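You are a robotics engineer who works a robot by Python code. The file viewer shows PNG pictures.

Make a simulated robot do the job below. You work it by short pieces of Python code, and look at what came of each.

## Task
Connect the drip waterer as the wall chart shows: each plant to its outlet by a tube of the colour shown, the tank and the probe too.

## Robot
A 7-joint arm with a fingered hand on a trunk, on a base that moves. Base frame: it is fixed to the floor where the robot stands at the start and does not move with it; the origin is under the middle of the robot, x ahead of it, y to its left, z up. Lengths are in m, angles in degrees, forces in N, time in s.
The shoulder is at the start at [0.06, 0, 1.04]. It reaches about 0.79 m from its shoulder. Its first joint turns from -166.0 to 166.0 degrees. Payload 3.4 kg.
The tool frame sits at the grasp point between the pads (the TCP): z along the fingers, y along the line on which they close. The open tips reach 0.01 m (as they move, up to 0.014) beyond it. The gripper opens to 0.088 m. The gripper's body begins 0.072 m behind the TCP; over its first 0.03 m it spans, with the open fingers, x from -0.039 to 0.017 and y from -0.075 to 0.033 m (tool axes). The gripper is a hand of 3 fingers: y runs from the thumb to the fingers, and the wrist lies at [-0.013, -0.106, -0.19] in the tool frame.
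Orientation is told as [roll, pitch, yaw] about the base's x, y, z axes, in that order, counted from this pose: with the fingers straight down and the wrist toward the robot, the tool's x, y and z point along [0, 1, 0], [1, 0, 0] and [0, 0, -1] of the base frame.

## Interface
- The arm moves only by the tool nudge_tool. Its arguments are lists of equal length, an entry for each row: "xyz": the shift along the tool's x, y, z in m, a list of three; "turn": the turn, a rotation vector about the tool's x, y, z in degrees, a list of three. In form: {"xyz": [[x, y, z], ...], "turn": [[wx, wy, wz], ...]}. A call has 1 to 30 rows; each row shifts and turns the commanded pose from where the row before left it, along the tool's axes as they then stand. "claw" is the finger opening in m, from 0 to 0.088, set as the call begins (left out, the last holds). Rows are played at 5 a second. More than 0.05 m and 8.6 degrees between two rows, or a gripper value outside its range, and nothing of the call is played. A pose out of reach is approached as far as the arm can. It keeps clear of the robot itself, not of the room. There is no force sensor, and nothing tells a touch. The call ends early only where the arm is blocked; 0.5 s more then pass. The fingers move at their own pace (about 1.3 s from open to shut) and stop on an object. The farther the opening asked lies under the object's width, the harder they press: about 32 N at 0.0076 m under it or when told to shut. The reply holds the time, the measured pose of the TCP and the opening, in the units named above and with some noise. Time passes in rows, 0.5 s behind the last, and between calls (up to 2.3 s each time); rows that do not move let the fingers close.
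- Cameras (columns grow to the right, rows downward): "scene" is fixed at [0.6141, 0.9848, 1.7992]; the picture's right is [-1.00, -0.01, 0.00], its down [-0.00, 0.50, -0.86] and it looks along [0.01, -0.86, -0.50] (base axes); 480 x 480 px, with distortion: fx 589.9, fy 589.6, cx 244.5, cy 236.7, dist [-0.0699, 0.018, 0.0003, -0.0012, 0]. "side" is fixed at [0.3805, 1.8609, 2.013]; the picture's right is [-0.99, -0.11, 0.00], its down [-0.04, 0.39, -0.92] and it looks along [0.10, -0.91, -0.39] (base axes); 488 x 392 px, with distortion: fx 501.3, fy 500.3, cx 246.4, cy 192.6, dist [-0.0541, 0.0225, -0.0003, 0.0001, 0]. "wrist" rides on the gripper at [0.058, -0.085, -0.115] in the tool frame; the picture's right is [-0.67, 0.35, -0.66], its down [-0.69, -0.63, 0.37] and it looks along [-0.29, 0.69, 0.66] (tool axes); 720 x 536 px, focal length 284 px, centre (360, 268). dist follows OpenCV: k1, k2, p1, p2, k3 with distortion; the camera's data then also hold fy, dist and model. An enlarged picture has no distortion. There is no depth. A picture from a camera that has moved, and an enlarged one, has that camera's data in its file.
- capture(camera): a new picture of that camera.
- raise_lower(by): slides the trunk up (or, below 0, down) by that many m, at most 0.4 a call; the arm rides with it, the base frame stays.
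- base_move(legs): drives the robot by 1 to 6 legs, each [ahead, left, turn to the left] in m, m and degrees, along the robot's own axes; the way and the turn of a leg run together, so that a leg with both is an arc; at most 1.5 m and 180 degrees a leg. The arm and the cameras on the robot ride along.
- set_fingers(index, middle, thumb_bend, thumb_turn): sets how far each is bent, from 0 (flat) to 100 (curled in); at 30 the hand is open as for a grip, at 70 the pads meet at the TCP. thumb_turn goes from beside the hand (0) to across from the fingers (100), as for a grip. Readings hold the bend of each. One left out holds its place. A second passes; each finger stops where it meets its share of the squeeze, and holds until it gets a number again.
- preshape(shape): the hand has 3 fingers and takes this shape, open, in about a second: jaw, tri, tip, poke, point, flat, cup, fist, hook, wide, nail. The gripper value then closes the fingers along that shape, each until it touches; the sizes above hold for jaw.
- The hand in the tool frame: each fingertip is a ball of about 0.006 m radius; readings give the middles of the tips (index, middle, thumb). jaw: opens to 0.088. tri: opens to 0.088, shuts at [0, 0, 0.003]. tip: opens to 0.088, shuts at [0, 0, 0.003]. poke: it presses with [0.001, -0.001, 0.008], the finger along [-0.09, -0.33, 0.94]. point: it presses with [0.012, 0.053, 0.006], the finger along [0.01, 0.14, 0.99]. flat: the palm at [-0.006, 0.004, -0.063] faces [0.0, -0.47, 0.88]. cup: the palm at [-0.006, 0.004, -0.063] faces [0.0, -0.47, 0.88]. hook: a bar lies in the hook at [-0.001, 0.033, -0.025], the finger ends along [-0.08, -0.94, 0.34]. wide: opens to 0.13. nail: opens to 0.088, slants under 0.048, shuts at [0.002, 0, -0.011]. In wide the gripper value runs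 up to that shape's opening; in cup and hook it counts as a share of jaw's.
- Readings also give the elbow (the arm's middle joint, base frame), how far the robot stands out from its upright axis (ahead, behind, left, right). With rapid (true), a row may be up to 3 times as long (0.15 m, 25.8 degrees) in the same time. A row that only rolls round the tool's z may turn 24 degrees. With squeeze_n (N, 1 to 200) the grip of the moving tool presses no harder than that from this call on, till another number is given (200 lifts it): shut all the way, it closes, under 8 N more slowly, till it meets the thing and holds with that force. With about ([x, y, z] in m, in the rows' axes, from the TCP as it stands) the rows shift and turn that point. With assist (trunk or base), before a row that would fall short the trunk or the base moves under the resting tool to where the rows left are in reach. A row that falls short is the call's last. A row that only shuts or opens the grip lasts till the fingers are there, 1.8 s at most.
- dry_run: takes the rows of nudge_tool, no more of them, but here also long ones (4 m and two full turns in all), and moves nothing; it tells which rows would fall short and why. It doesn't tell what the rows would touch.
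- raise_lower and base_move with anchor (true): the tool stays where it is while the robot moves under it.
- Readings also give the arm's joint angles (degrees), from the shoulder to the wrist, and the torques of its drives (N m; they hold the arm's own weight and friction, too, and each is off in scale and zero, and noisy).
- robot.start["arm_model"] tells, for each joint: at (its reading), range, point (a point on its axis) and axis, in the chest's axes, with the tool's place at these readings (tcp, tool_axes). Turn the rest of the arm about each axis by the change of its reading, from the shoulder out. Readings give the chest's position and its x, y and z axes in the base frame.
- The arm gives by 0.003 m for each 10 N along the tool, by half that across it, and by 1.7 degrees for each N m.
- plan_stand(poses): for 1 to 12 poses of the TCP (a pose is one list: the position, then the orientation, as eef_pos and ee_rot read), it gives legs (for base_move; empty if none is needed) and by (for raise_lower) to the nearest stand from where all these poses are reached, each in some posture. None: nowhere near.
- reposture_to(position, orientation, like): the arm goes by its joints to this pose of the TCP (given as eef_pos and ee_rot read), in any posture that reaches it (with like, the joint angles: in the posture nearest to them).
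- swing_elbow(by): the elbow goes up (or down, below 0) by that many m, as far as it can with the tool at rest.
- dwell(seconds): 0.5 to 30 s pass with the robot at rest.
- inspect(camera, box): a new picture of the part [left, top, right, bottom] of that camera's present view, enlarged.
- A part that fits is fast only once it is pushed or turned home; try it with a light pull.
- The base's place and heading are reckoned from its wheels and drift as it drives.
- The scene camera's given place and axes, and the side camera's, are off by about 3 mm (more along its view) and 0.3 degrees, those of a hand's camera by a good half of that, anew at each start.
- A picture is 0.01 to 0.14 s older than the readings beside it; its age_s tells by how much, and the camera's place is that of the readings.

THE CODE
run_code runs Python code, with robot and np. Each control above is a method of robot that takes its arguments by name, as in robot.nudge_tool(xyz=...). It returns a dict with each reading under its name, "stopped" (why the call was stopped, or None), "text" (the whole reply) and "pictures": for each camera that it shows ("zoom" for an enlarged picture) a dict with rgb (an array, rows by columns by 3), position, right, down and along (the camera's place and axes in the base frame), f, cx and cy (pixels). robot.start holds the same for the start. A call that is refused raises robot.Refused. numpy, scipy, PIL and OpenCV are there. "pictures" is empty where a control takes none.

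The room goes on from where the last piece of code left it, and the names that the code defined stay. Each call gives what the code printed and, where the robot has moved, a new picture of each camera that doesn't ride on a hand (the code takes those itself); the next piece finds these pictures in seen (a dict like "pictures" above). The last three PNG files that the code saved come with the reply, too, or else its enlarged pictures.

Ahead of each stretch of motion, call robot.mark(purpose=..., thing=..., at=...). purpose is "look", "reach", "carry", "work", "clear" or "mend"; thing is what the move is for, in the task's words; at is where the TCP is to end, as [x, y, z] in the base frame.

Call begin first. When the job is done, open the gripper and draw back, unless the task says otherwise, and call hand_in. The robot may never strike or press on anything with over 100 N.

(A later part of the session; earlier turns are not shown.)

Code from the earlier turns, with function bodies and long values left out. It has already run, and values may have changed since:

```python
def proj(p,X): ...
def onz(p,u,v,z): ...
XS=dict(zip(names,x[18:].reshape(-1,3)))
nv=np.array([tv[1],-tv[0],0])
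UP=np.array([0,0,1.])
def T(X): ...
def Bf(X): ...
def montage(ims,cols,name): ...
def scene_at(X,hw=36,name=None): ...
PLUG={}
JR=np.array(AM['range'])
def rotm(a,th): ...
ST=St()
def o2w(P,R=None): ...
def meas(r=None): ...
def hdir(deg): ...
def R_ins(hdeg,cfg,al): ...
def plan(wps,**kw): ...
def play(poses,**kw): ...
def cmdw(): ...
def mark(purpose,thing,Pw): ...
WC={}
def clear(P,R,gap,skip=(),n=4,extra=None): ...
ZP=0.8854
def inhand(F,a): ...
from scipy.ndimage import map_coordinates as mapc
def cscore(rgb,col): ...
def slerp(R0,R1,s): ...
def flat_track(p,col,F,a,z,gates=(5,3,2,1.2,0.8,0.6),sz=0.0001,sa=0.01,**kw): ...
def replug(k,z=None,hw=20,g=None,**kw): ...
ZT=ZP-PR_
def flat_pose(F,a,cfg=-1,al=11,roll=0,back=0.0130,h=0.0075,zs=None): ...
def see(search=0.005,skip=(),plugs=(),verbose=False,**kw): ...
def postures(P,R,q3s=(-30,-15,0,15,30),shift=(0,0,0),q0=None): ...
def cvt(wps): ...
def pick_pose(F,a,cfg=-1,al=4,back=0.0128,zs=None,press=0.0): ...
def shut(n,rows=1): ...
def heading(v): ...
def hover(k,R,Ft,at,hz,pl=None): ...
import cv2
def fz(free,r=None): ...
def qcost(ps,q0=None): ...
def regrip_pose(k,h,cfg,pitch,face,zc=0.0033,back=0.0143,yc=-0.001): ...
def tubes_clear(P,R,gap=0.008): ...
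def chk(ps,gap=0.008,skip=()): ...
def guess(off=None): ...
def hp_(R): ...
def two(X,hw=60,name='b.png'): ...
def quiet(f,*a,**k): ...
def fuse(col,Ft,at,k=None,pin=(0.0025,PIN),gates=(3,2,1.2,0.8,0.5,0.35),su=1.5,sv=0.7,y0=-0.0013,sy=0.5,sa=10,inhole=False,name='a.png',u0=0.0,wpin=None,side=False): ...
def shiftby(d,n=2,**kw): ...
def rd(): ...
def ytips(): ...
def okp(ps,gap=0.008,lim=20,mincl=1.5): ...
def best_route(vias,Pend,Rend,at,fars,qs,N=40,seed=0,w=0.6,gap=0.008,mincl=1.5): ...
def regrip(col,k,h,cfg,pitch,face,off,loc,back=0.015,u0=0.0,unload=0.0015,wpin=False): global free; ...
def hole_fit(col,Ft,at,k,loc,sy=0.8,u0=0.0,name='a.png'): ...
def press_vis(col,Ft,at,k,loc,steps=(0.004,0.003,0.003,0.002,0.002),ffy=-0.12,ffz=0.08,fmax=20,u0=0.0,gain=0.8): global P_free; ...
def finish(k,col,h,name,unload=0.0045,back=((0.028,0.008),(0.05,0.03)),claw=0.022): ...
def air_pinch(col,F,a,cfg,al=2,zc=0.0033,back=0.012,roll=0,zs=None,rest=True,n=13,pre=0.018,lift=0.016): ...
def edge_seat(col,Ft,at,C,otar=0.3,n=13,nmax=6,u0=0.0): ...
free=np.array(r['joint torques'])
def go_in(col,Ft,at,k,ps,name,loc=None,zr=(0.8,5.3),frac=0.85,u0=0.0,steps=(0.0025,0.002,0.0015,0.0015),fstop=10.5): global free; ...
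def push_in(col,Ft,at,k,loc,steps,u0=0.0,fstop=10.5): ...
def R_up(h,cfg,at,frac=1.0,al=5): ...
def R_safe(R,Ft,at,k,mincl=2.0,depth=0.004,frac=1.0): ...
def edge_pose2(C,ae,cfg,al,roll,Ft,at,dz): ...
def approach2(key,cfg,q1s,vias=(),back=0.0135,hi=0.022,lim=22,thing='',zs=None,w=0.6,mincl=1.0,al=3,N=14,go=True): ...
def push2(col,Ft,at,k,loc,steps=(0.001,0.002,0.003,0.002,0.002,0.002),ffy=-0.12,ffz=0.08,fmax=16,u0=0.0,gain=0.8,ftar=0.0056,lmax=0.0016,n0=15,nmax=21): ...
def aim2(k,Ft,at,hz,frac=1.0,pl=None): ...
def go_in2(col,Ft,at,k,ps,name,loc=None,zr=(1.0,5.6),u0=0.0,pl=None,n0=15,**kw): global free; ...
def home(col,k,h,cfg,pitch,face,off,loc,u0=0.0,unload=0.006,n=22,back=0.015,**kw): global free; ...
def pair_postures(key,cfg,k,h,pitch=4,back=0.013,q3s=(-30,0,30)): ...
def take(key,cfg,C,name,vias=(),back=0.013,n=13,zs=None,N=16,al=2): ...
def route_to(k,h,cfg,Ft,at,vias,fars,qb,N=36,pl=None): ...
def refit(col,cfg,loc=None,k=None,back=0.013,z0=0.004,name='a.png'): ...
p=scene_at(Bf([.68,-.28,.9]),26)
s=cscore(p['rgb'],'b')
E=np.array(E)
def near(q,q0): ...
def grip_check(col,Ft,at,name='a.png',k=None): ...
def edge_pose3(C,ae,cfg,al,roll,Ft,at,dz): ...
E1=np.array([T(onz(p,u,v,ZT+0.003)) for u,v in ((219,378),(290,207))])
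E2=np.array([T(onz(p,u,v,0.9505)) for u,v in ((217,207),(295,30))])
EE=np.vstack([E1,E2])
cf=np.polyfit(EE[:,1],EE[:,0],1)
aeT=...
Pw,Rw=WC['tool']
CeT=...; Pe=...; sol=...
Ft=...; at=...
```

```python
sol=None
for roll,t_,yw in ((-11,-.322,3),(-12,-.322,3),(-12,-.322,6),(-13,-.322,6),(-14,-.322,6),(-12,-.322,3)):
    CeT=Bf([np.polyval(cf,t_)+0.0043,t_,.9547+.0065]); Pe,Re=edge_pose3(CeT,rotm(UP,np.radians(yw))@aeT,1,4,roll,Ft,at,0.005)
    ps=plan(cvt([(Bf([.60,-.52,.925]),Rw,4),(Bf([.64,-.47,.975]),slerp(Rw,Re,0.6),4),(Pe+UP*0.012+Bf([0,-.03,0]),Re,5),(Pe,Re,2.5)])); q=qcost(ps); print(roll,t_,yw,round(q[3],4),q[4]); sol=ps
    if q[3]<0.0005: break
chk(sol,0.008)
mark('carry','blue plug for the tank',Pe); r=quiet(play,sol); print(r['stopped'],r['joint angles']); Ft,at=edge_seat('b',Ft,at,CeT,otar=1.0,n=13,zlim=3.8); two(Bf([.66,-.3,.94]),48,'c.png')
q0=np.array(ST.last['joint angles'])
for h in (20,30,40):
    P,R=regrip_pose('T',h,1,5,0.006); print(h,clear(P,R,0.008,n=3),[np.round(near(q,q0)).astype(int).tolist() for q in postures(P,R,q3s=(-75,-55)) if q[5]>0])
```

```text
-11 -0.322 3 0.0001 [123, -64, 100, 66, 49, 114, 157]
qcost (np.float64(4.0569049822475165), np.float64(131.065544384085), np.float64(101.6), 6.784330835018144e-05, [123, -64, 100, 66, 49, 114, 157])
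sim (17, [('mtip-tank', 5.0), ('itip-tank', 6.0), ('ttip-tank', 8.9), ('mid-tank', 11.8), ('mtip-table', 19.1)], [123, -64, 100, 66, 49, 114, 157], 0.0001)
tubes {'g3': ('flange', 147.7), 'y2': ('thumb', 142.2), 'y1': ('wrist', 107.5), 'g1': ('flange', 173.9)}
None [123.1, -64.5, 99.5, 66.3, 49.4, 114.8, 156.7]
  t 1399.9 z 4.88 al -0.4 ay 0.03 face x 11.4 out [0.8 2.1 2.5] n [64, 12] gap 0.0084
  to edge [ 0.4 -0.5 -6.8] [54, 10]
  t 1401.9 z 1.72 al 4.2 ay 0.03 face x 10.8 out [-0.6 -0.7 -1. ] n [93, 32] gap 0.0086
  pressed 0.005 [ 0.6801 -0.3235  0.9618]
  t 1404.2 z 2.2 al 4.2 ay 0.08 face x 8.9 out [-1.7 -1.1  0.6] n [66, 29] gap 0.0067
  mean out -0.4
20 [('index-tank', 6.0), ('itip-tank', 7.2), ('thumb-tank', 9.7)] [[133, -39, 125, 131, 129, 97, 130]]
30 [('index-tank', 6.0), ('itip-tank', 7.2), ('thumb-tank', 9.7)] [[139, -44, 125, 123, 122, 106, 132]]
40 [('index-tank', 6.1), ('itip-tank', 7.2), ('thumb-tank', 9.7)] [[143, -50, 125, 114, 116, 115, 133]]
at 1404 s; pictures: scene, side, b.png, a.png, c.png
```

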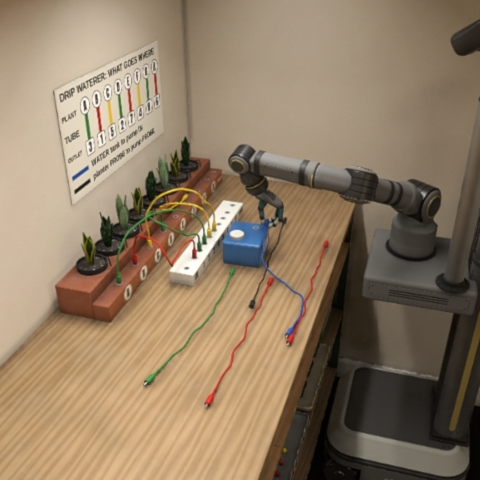

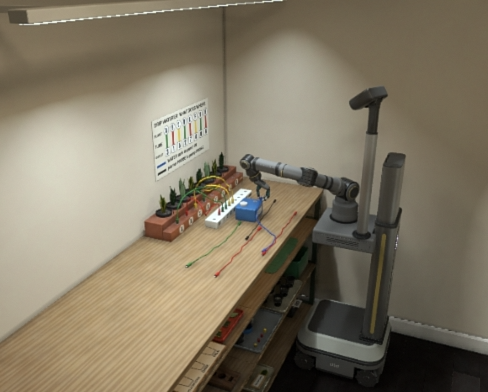

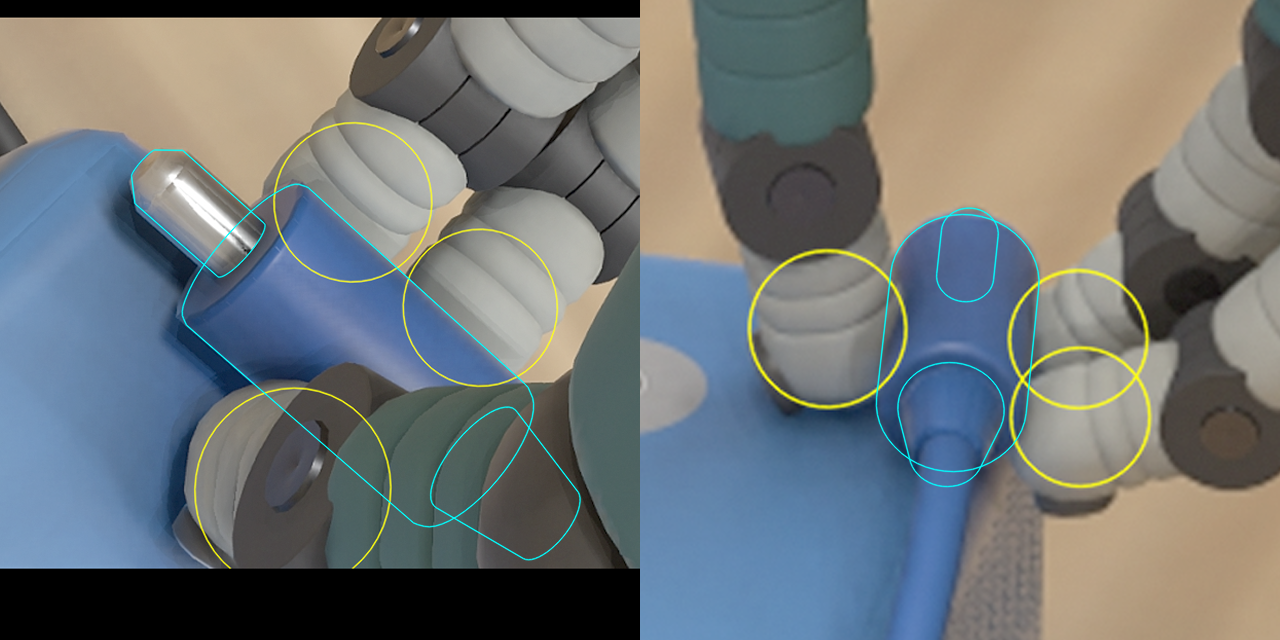

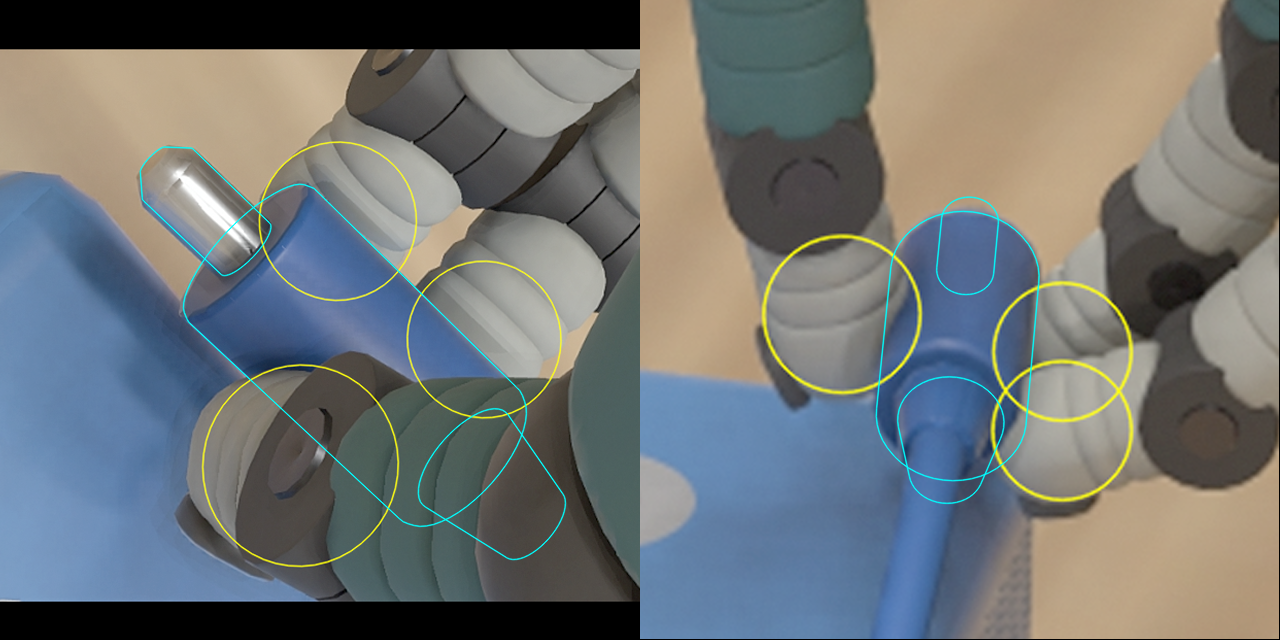

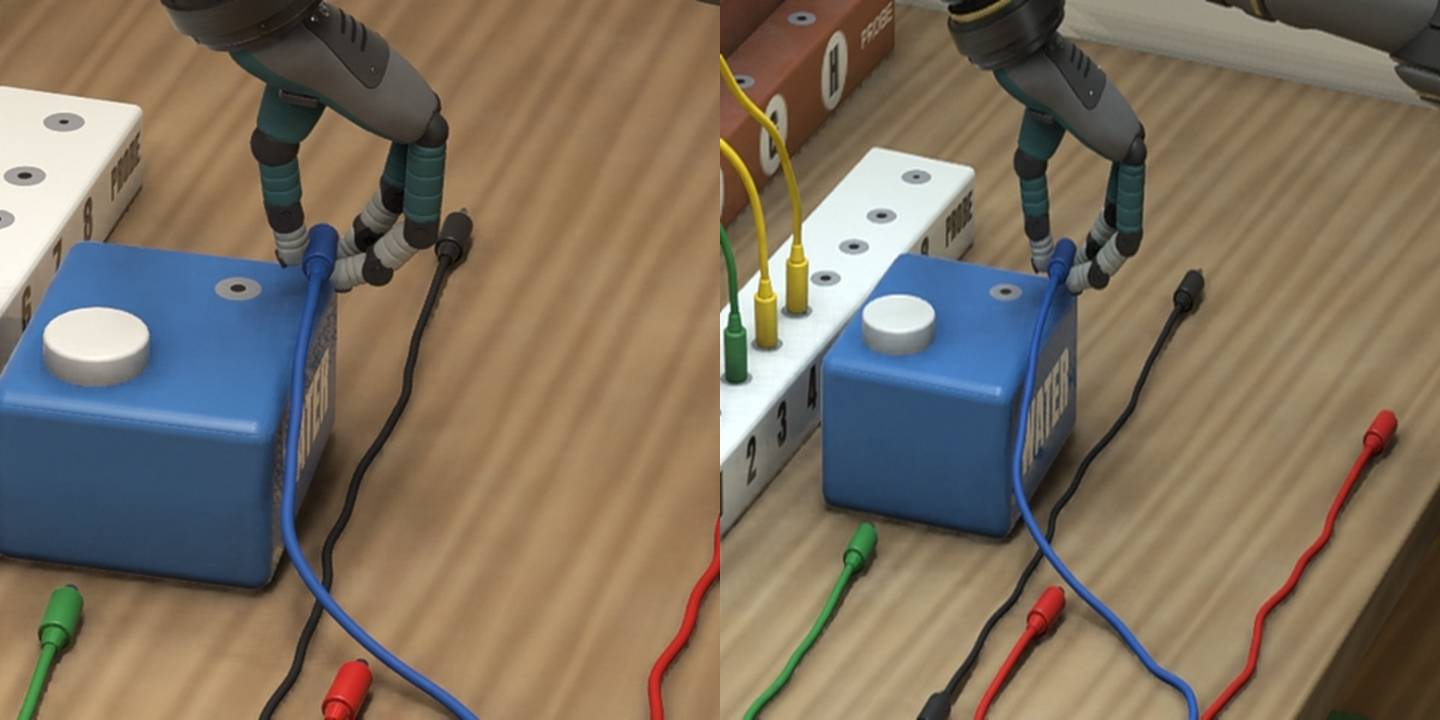

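```python
Pw,Rw=WC['tool']; Mw=Pw+Rw@(Ft-0.008*at); p=scene_at(Mw,12); im_=np.asarray(p['rgb']).astype(float)
def smp_(p,X): u=proj(p,X); return np.asarray(p['rgb']).astype(float)[int(u[1])-4:int(u[1])+5,int(u[0])-4:int(u[0])+5].mean((0,1))
cp=np.array([smp_(p,Mw+x) for x in (0*UP,nv*0.003,-nv*0.003,-Rw@at*0.006)]); ct=np.array([smp_(p,Bf(x)) for x in ([.70,-.30,.955],[.695,-.29,.955],[.705,-.295,.955])]); print(np.round(cp),np.round(cp[:,1]/cp[:,2],3),np.round(ct),np.round(ct[:,1]/ct[:,2],3))
GB_=0.5*(np.median(cp[:,1]/cp[:,2])+np.median(ct[:,1]/ct[:,2]))+0.01; print(GB_)
_cs0=cscore if '_cs0' not in globals() else _cs0
def cscore(rgb,col):
    s0=_cs0(rgb,col)
    if col!='b' or not WC.get('tankbg') or np.asarray(rgb).shape[1]==720: return s0
    a=cv2.GaussianBlur(np.asarray(rgb).astype(np.float32),(0,0),1.0); return np.minimum(s0,(GB_*a[...,2]-a[...,1])/(a.sum(2)+8)*3)
WC['tankbg']=True; print(np.asarray(p['rgb']).shape)
def route_to(k,h,cfg,Ft,at,vias,fars,q3s,sg=None,N=36,pl=None,al=4):
    q0=np.array(ST.last['joint angles'],float); Rend=R_safe(R_ins(h,cfg,al),Ft,at,k,mincl=1.0,depth=0.003); Pend=hover(k,Rend,Ft,at,0.005,pl)
    qs=sorted([near(q,q0) for q in postures(Pend,Rend,q3s=q3s) if sg is None or q[5]*sg>0],key=lambda q:np.abs(q-q0)[[2,4,5,6]].sum())[:3]; c0=np.abs(qs[0]-q0)[[2,4,5,6]].sum() if qs else 0; qs=[q for q in qs if np.abs(q-q0)[[2,4,5,6]].sum()<c0+70]
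    print('tilt at end',np.round(np.degrees(T(Rend@at)[:2]),1),hp_(Rend),clear(Pend-UP*0.01,Rend,0.008,n=3),[np.round(q).astype(int).tolist() for q in qs]); return best_route(vias,Pend,Rend,at,fars,qs,N=N) if qs else None
quiet(guess); mark('carry','blue plug for the tank',XS['T']+UP*0.02)
ps=route_to('T',24,1,Ft,at,[(0.3,Bf([.665,-.45,.98])),(0.55,Bf([.67,-.44,.995])),(0.87,Bf([.703,-.335,1.0]))],[Bf([.58,-.1,ZP])]*3,(-55,-48,-65),sg=1)
if ps: Ft,at,face=go_in2('b',Ft,at,'T',ps,'blue plug into the tank',zr=(0.3,5.6)); two(XS['T']+UP*0.015,14,'b.png')
```

```text
[[ 43.  67. 116.]
 [ 36.  56.  96.]
 [ 40.  61. 105.]
 [ 50.  72. 118.]] [0.58  0.581 0.583 0.608] [[ 60.  92. 136.]
 [ 61.  98. 146.]
 [ 63. 100. 147.]] [0.678 0.67  0.678]
0.6398658244034924
(480, 480, 3)
tilt at end [-0.  0.] [24, 4, -5, 24] [('index-tank', -1.7), ('itip-tank', 1.4), ('thumb-tank', 6.1)] [[127, -47, 115, 129, 131, 105, 133], [135, -37, 125, 129, 123, 97, 127], [142, -33, 132, 129, 119, 92, 124]]
cost 0.93 rot 117 [[0.37, 0.89], [0.03, 0.85], [0.39, 0.89]] [127. -47. 115. 129. 131. 105. 133.] 14.5 s
plug [(-92, 6), (-100, 10), (-106, 13), (-107, 15), (-112, 27), (-123, 46), (-139, 62), (-155, 73), (-173, 81), (146, 86), (70, 87), (-107, 90)]
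out [ 0.24  0.27  0.28  0.29  0.35  0.4   0.38  0.29  0.14 -0.03 -0.13 -0.11]
qcost (np.float64(8.739560431374343), np.float64(283.19503216609803), np.float64(97.98446536619613), 0.0005638552324036893, [134, -39, 123, 128, 124, 98, 128])
sim (21, [('mtip-tank', 8.7), ('index-tank', 8.8), ('itip-tank', 9.4), ('ttip-tank', 12.1), ('mid-tank', 15.6)], [134, -39, 123, 128, 124, 98, 128], 0.0002)
tubes {'g3': ('mtip', 138.3), 'y2': ('ttip', 124.2), 'y1': ('ttip', 116.0), 'g1': ('mtip', 159.4)}
  tip [-4.72 -2.78  5.49] tilt [-4.  -8.3] Mt [-3.2 -0.3  1.5] al -2.9 [69, 23] 9.9 t-c [-3.8 -1.  -0.3] gap 0.0069
  tip [-0.8  -0.78 -1.88] tilt [-1.4  0.6] Mt [ 0.2 -0.3  0.8] al -3.7 [31, 45] 7.8 t-c [-3.6 -1.9 -0.7] gap 0.0063
HALT
at 1410 s; pictures: scene, side, a.png, b.png
```

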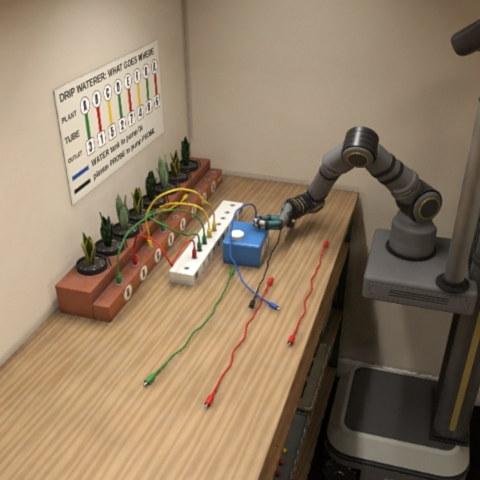

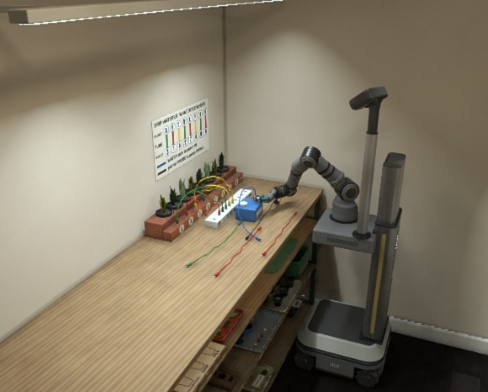

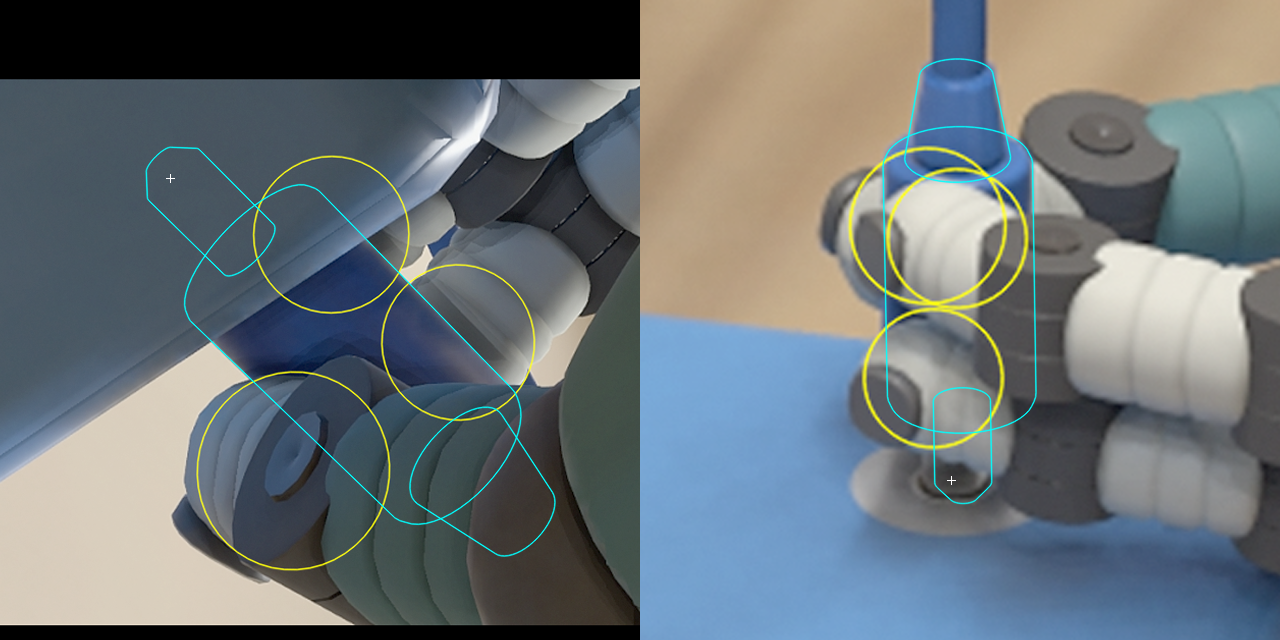

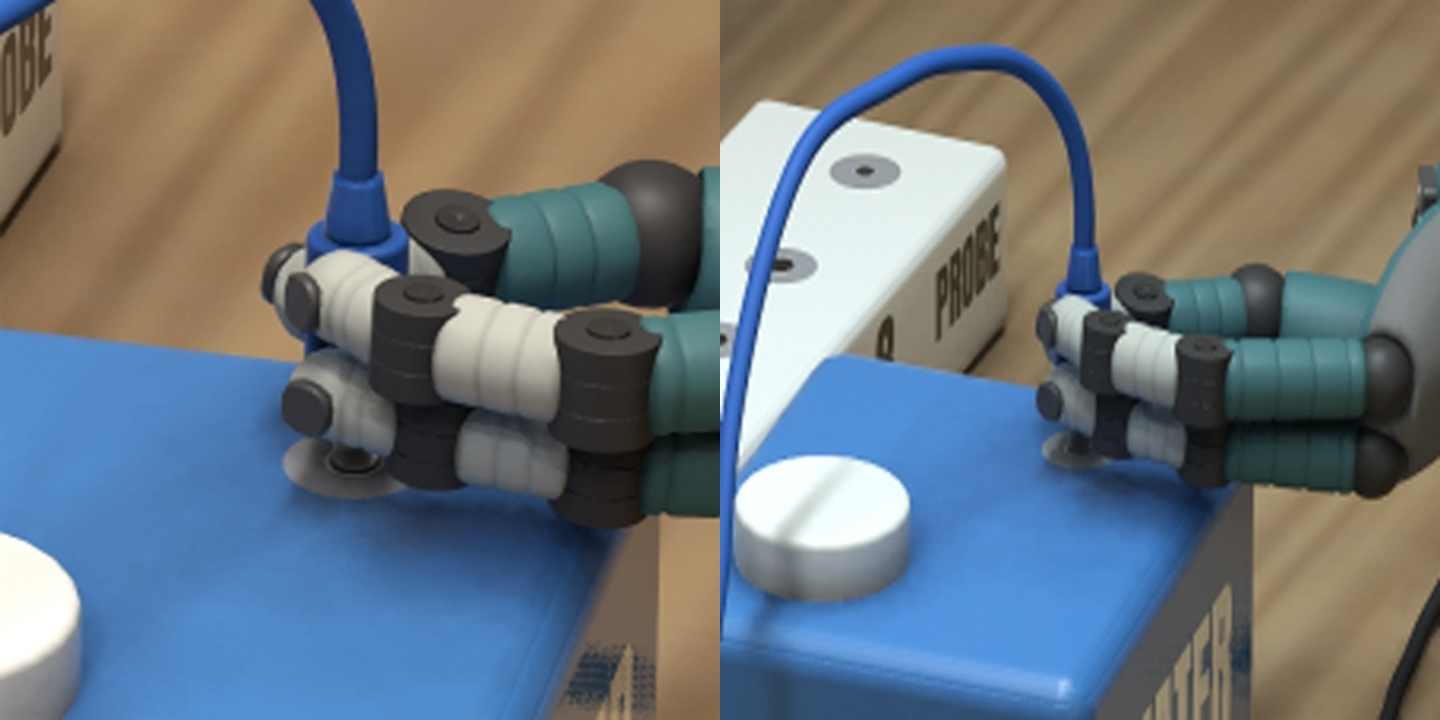

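```python
def push2(col,Ft,at,k,loc,steps=(0.001,0.002,0.003,0.002,0.002,0.002),ffy=-0.12,ffz=0.08,fmax=16,u0=0.0,gain=0.8,ftar=0.0056,lmax=0.0016,n0=15,nmax=21,fit=True):
    x0=Ft[0]; a=WC['tool'][1]@at; face=0.0075
    if fit: Ft,at,a,face=hole_fit(col,Ft,at,k,loc,u0=u0)
    tot=0; f=fz(free); n=n0
    for s in steps:
        Pc,Rc=cmdw(); l=np.array([a[0],a[1],0])*0.022*gain; l*=min(1,lmax/max(np.linalg.norm(l),1e-9)); hz=Rc[:,2]*[1,1,0]; hz/=np.linalg.norm(hz); w=Rc@np.array([-0.013,-0.106,-0.19]); ax=np.cross(w,UP); ax/=np.linalg.norm(ax)
        n2=float(np.clip(round((f[2]+s*1300)*1.9),n,nmax)); kw=dict(claw=0.0,squeeze_n=n2) if n2>n else {}; n=n2
        z0=rd()[2]; r=quiet(play,plan([(Pc+l+s*(ffy*Rc[:,1]+ffz*hz-UP),rotm(ax,np.radians(s*1000*0.22))@Rc,1.5)]),**kw); tot+=s; f=fz(free)
        print('push',round(tot*1000,1),'n',n,'dz',round((rd()[2]-z0)*1000,1),rd(),'force',f,'tip x',np.array(r['fingertips'])[:,0]*1000,'pitch',hp_(o2w(*meas())[1])[1:3],r['stopped'])
        Ft,at,a,face=hole_fit(col,Ft,at,k,loc,u0=u0); z=(Ft-0.012*at)[2]*1000
        if r['stopped'] or f[2]>fmax or face<ftar or np.hypot(a[0],a[1])>0.19 or abs(Ft[0]-x0)>0.0045 or sum(WC['ne'])<48 or not -0.8<z<6.5: break
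    return Ft,at,face
r=shiftby(Bf([0.0004,0.0005,-0.0012]),1); print(rd(),fz(free))
Ft,at,face=push2('b',Ft,at,'T',see,steps=(0.002,0.0025,0.002,0.002,0.002),ffz=0.0,nmax=17,ftar=0.0052); two(XS['T']+UP*0.015,14,'b.png')
```

```text
[ 0.715  -0.3154  0.9726] [ 0.2 -0.5  0.6]
   face 7.0 tilt [-1.   2.3] Mt [ 0.5 -0.5  0.2] al -2.7 [20, 40] 3.9
push 2.0 n 15.0 dz 1.1 [ 0.7146 -0.3154  0.9737] force [-0.3 -1.1  2.4] tip x [ 4.6 -8.5 -0.1] pitch [-2, 1] None
   face 6.8 tilt [-0.1 -0.6] Mt [ 0.8 -0.7  0. ] al -2.7 [22, 45] 5.6
push 4.5 n 15.0 dz -2.0 [ 0.7141 -0.3153  0.9717] force [-0.8 -0.2  5.7] tip x [  5.5 -10.5  -0.1] pitch [-2, 1] None
   face 5.6 tilt [ 0.6 -0.6] Mt [ 0.8 -0.6 -0.2] al -1.7 [18, 36] 3.5
push 6.5 n 16.0 dz -2.7 [ 0.7152 -0.316   0.969 ] force [ 0.2 -0.   6.8] tip x [ 2.8 -9.3  0.4] pitch [-2, 1] None
   face 4.8 tilt [2.4 2.3] Mt [-1.3  0.2 -1.3] al 1.3 [12, 43] 5.0
at 1413 s; pictures: scene, side, a.png, b.png
```

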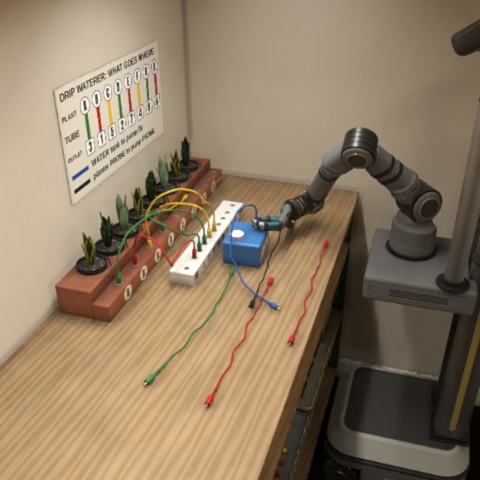

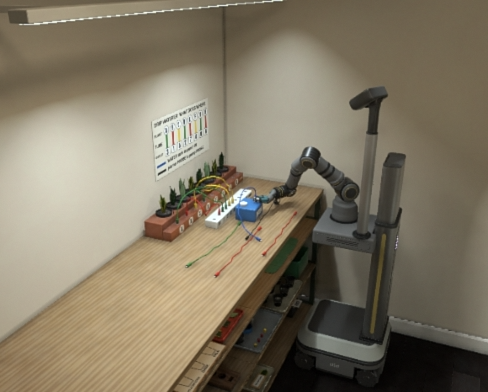

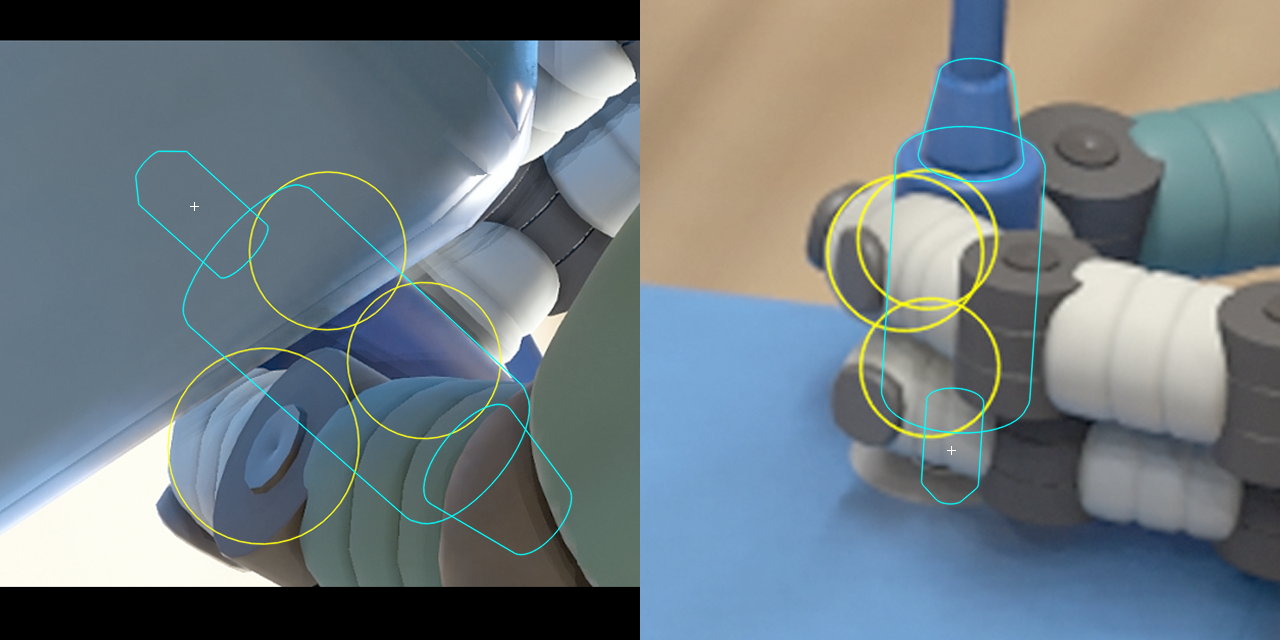

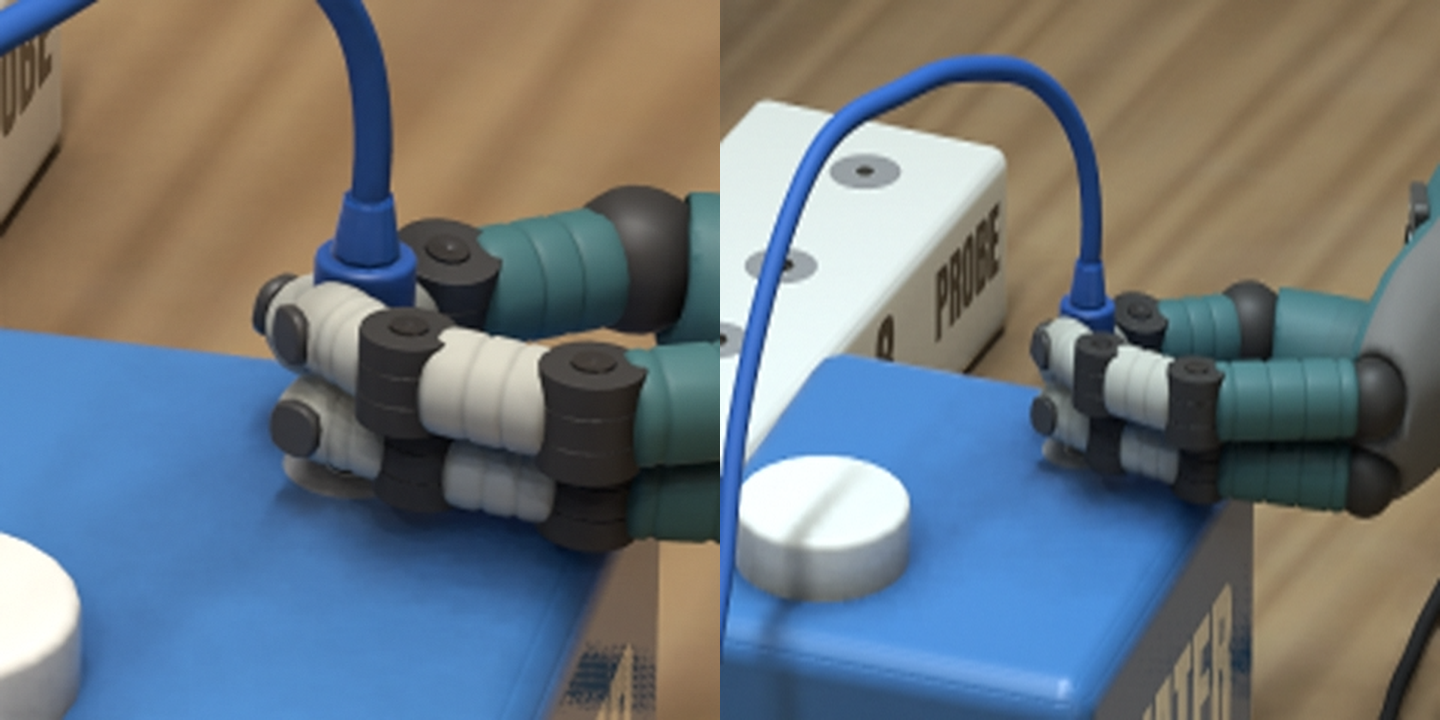

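```python
def home(col,k,h,cfg,pitch,face,off,loc,u0=0.0,unload=0.006,n=22,back=0.015,**kw):
    global free
    Ft,at,e=regrip(col,k,h,cfg,pitch,face,off,loc,back=back,u0=u0,unload=unload); Pw,Rw=WC['tool']; Fw,aw=Pw+Rw@Ft,Rw@at
    if not(np.linalg.norm(e)<0.0045 and sum(WC['ne'])>52 and WC['ne'][1]>18 and np.hypot(aw[0],aw[1])<0.14): print('HALT'); return Ft,at,None
    if np.linalg.norm(e)>0.0006: r=shiftby(e,1.5); free=np.array(r['joint torques'])
    quiet(shut,7); quiet(shut,14); quiet(shut,n); quiet(loc); Ft,at=inhand(Fw,aw)
    return press_vis(col,Ft,at,k,loc,u0=u0,**kw)
offT=Bf([-0.0035,-0.0015,-0.0005])
Ft,at,face=home('b','T',24,1,7,0.0048,offT,see,unload=0.004); two(XS['T']+UP*0.015,14,'b.png')
```

```text
clear [('index-tank', 1.6), ('itip-tank', 1.9), ('thumb-tank', 4.8)]
  grip point [-1.9 -2.3 -0.3] face [-0.6 -0.2  4.5] tilt [3.5 4.1] [77, 62] 10.7 t-c [-2.4 -0.2 -1.2]
   face 5.1 tilt [-3.   3.2] Mt [ 0.8 -2.4  5.9] al 5.7 [37, 89] 9.7
push 4.0 dz -2.8 [ 0.7053 -0.3174  0.9718] force [-11.2  -0.1   5.5] tip x [ 5.9 -9.4 -2.5] pitch [8, 0] None
   face 5.7 tilt [ 1.  -8.3] Mt [-0.2  1.6  7.9] al 5.2 [11, 0] 3.0
push 7.0 dz -6.5 [ 0.7103 -0.3211  0.9653] force [-1.1 -0.2  1.2] tip x [ 4.8 -8.1 -2.3] pitch [8, -1] None
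   face -0.7 tilt [-3.4  1.6] Mt [-0.4  2.   5.4] al 5.9 [5, 0] 1.7
at 1427 s; pictures: scene, side, a.png, b.png
```

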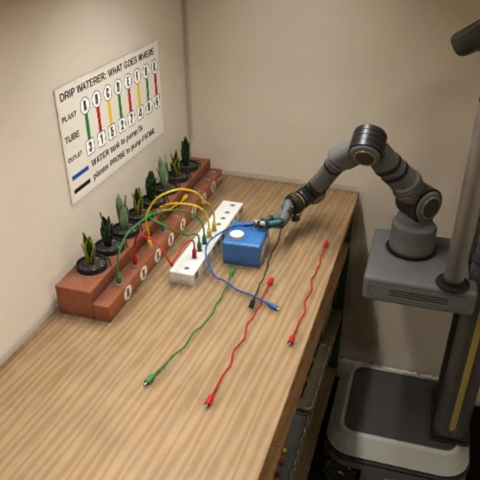

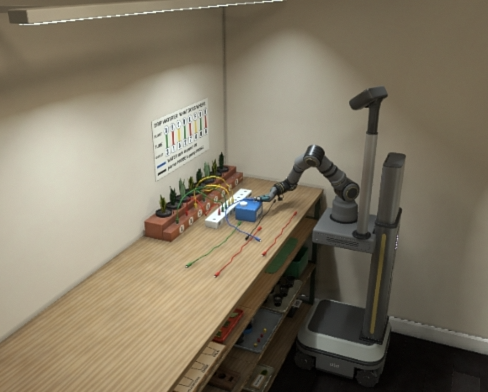

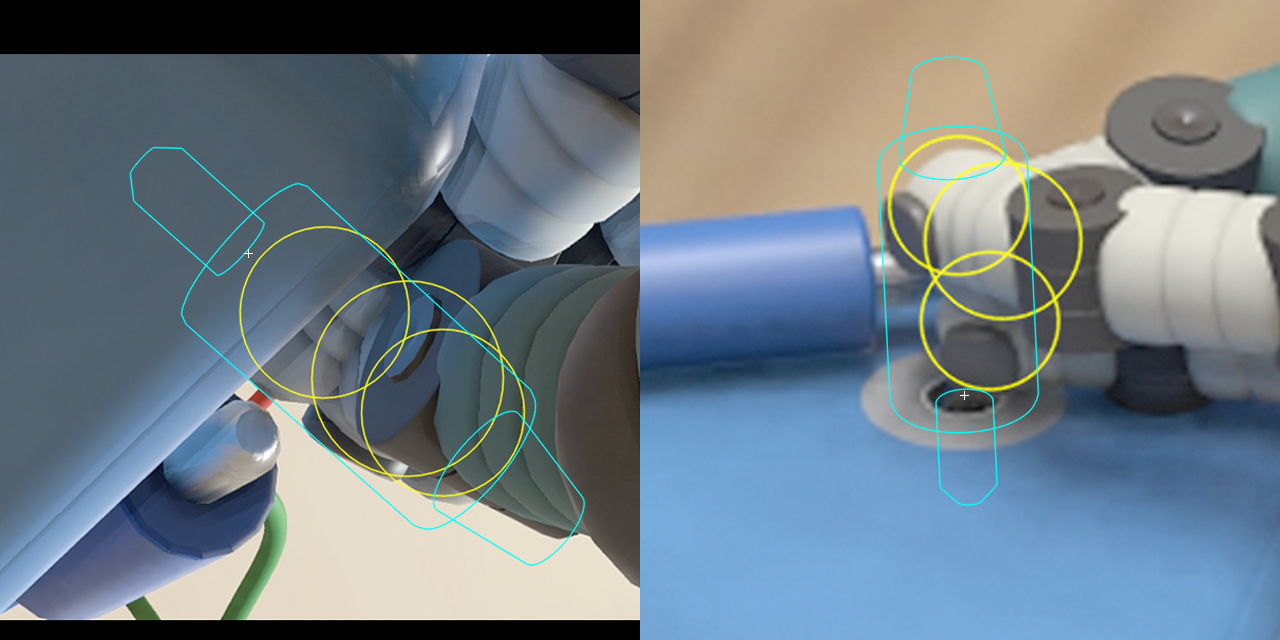

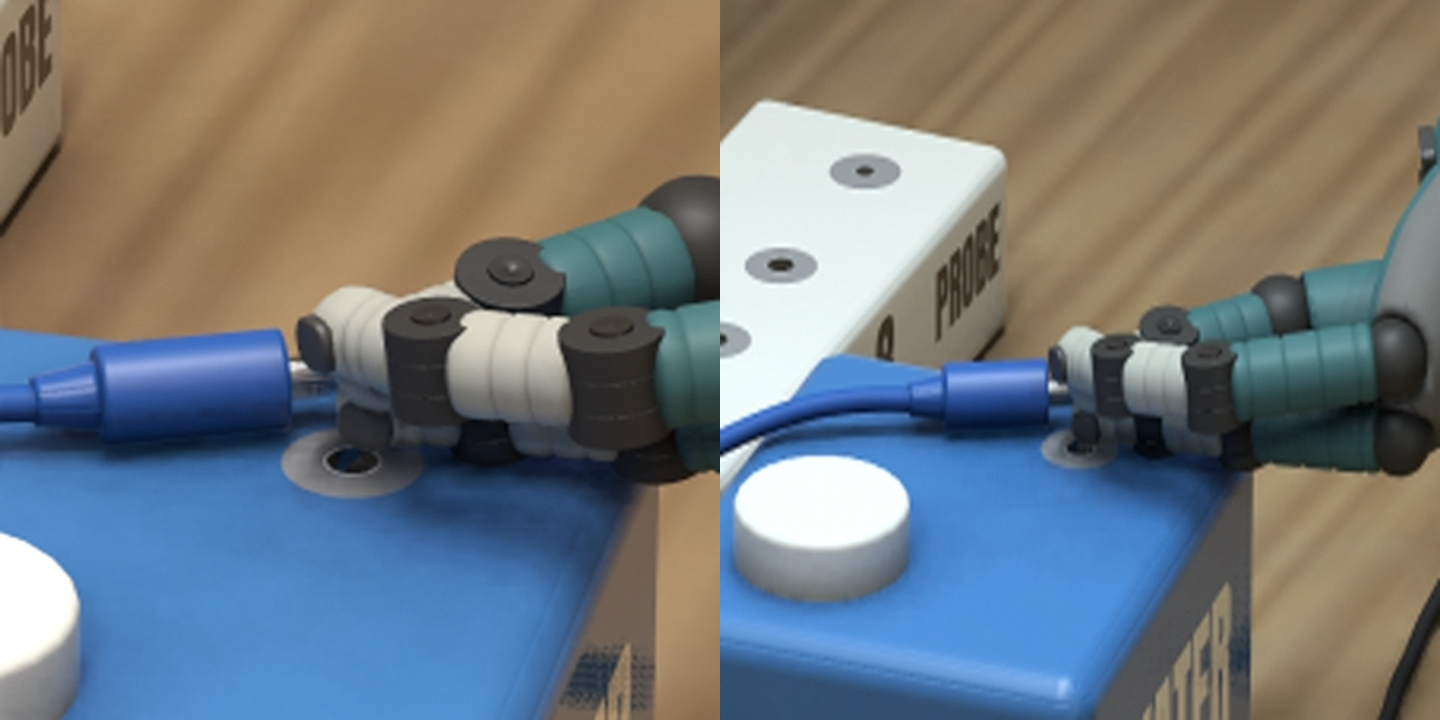

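```python
ZK=0.9547; Pc,Rc=cmdw(); mark('mend','blue plug for the tank',Bf([.735,-.325,.965]))
r=quiet(play,plan([(Pc+UP*0.008-hdir(24)*0.006,Rc,1.5),(Pc+UP*0.04-hdir(24)*0.03,Rc,3)]),claw=0.0,squeeze_n=8); quiet(guess)
p=scene_at(Bf([.735,-.325,ZK+.0065]),14); best=None
for d_ in (.728,.738):
  for t_ in (-.33,-.322):
    for h in (170,180,190):
        try: F,a,u=flat_track(p,'b',Bf([d_-.012,t_,ZK+.0065]),hdir(h),ZK+.0065)
        except Exception: continue
        s_=WC['ne'][0]-2*WC['so'].cost
        if best is None or s_>best[0]: best=(s_,F,a)
im=replug('bb',z=ZK+.0065,g=best[1:],hw=14,gates=(1.5,1,0.6)); montage([im],1,'a.png'); two(Bf([.72,-.27,.95]),48,'b.png'); print(ST.last['joint angles'])
F,a=PLUG['bb']; q0=np.array(ST.last['joint angles'])
for cfg in (-1,1):
    Pk,Rk=pick_pose(F,a,cfg=cfg,al=2,back=0.012,zs=ZK); print(cfg,clear(Pk,Rk,0.023,n=4),[(k,n,float(v)) for k,n,v in tubes_clear(Pk,Rk,0.023) if v<40],[np.round(near(q,q0)).astype(int).tolist() for q in postures(Pk+UP*0.022,Rk,q3s=(-70,-45,0))])
for h in (-15,0,15,30):
    P,R=regrip_pose('T',h,-1,4,0.006); print(h,clear(P,R,0.008,n=3),[np.round(near(q,q0)).astype(int).tolist() for q in postures(P,R,q3s=(-60,0))])
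```

```text
bb [ 0.7244 -0.3228  0.9612] yaw -152.7 pitch 0.0 [88] 4.8
[129.7, -27.9, 115.8, 134.4, 114.3, 94.6, 133.3]
-1 [('itip-tank', 1.0), ('ttip-tank', 1.3), ('mtip-tank', 1.3), ('mid-tank', 6.7)] [] [[152, -31, -180, 78, -37, 77, 101], [122, -38, 135, 78, -11, 70, 86], [110, -51, 110, 78, 12, 71, 72], [152, -31, -180, 78, 143, -77, -79]]
1 [('mtip-tank', 1.0), ('ttip-tank', 1.3), ('itip-tank', 1.7), ('mid-tank', 6.3)] [] [[175, -48, -180, 51, 33, 97, -112], [155, -54, 135, 51, 64, 108, -122], [175, -48, -180, 51, -147, -97, 68], [155, -54, 135, 51, -116, -108, 58]]
-15 [('mid-tank', 5.0), ('mtip-tank', 7.0), ('thumb-tank', 14.3)] [[135, -41, -180, 105, 98, -91, 54], [86, -65, 120, 105, 141, -58, 35], [135, -41, -180, 105, -82, 91, -126], [86, -65, 120, 105, -39, 58, -145]]
0 [('mid-tank', 5.6), ('mtip-tank', 7.0), ('ttip-tank', 15.2)] [[136, -34, -180, 120, 83, -83, 61], [82, -58, 120, 120, 117, -45, 54], [136, -34, -180, 120, -97, 83, -119], [82, -58, 120, 120, -63, 45, -126]]
15 [('mid-tank', 5.7), ('mtip-tank', 7.0), ('ttip-tank', 15.2)] [[141, -28, -180, 132, 64, -77, 69], [82, -52, 120, 132, 82, -42, 82], [141, -28, -180, 132, -116, 77, -111], [82, -52, 120, 132, -98, 42, -98]]
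30 [('mid-tank', 5.7), ('mtip-tank', 7.0), ('ttip-tank', 15.2)] [[150, -24, -180, 140, 39, -74, 78], [88, -47, 120, 140, 46, -50, 107], [150, -24, -180, 140, -141, 74, -102], [88, -47, 120, 140, -134, 50, -73]]
at 1433 s; pictures: scene, side, a.png, b.png
```

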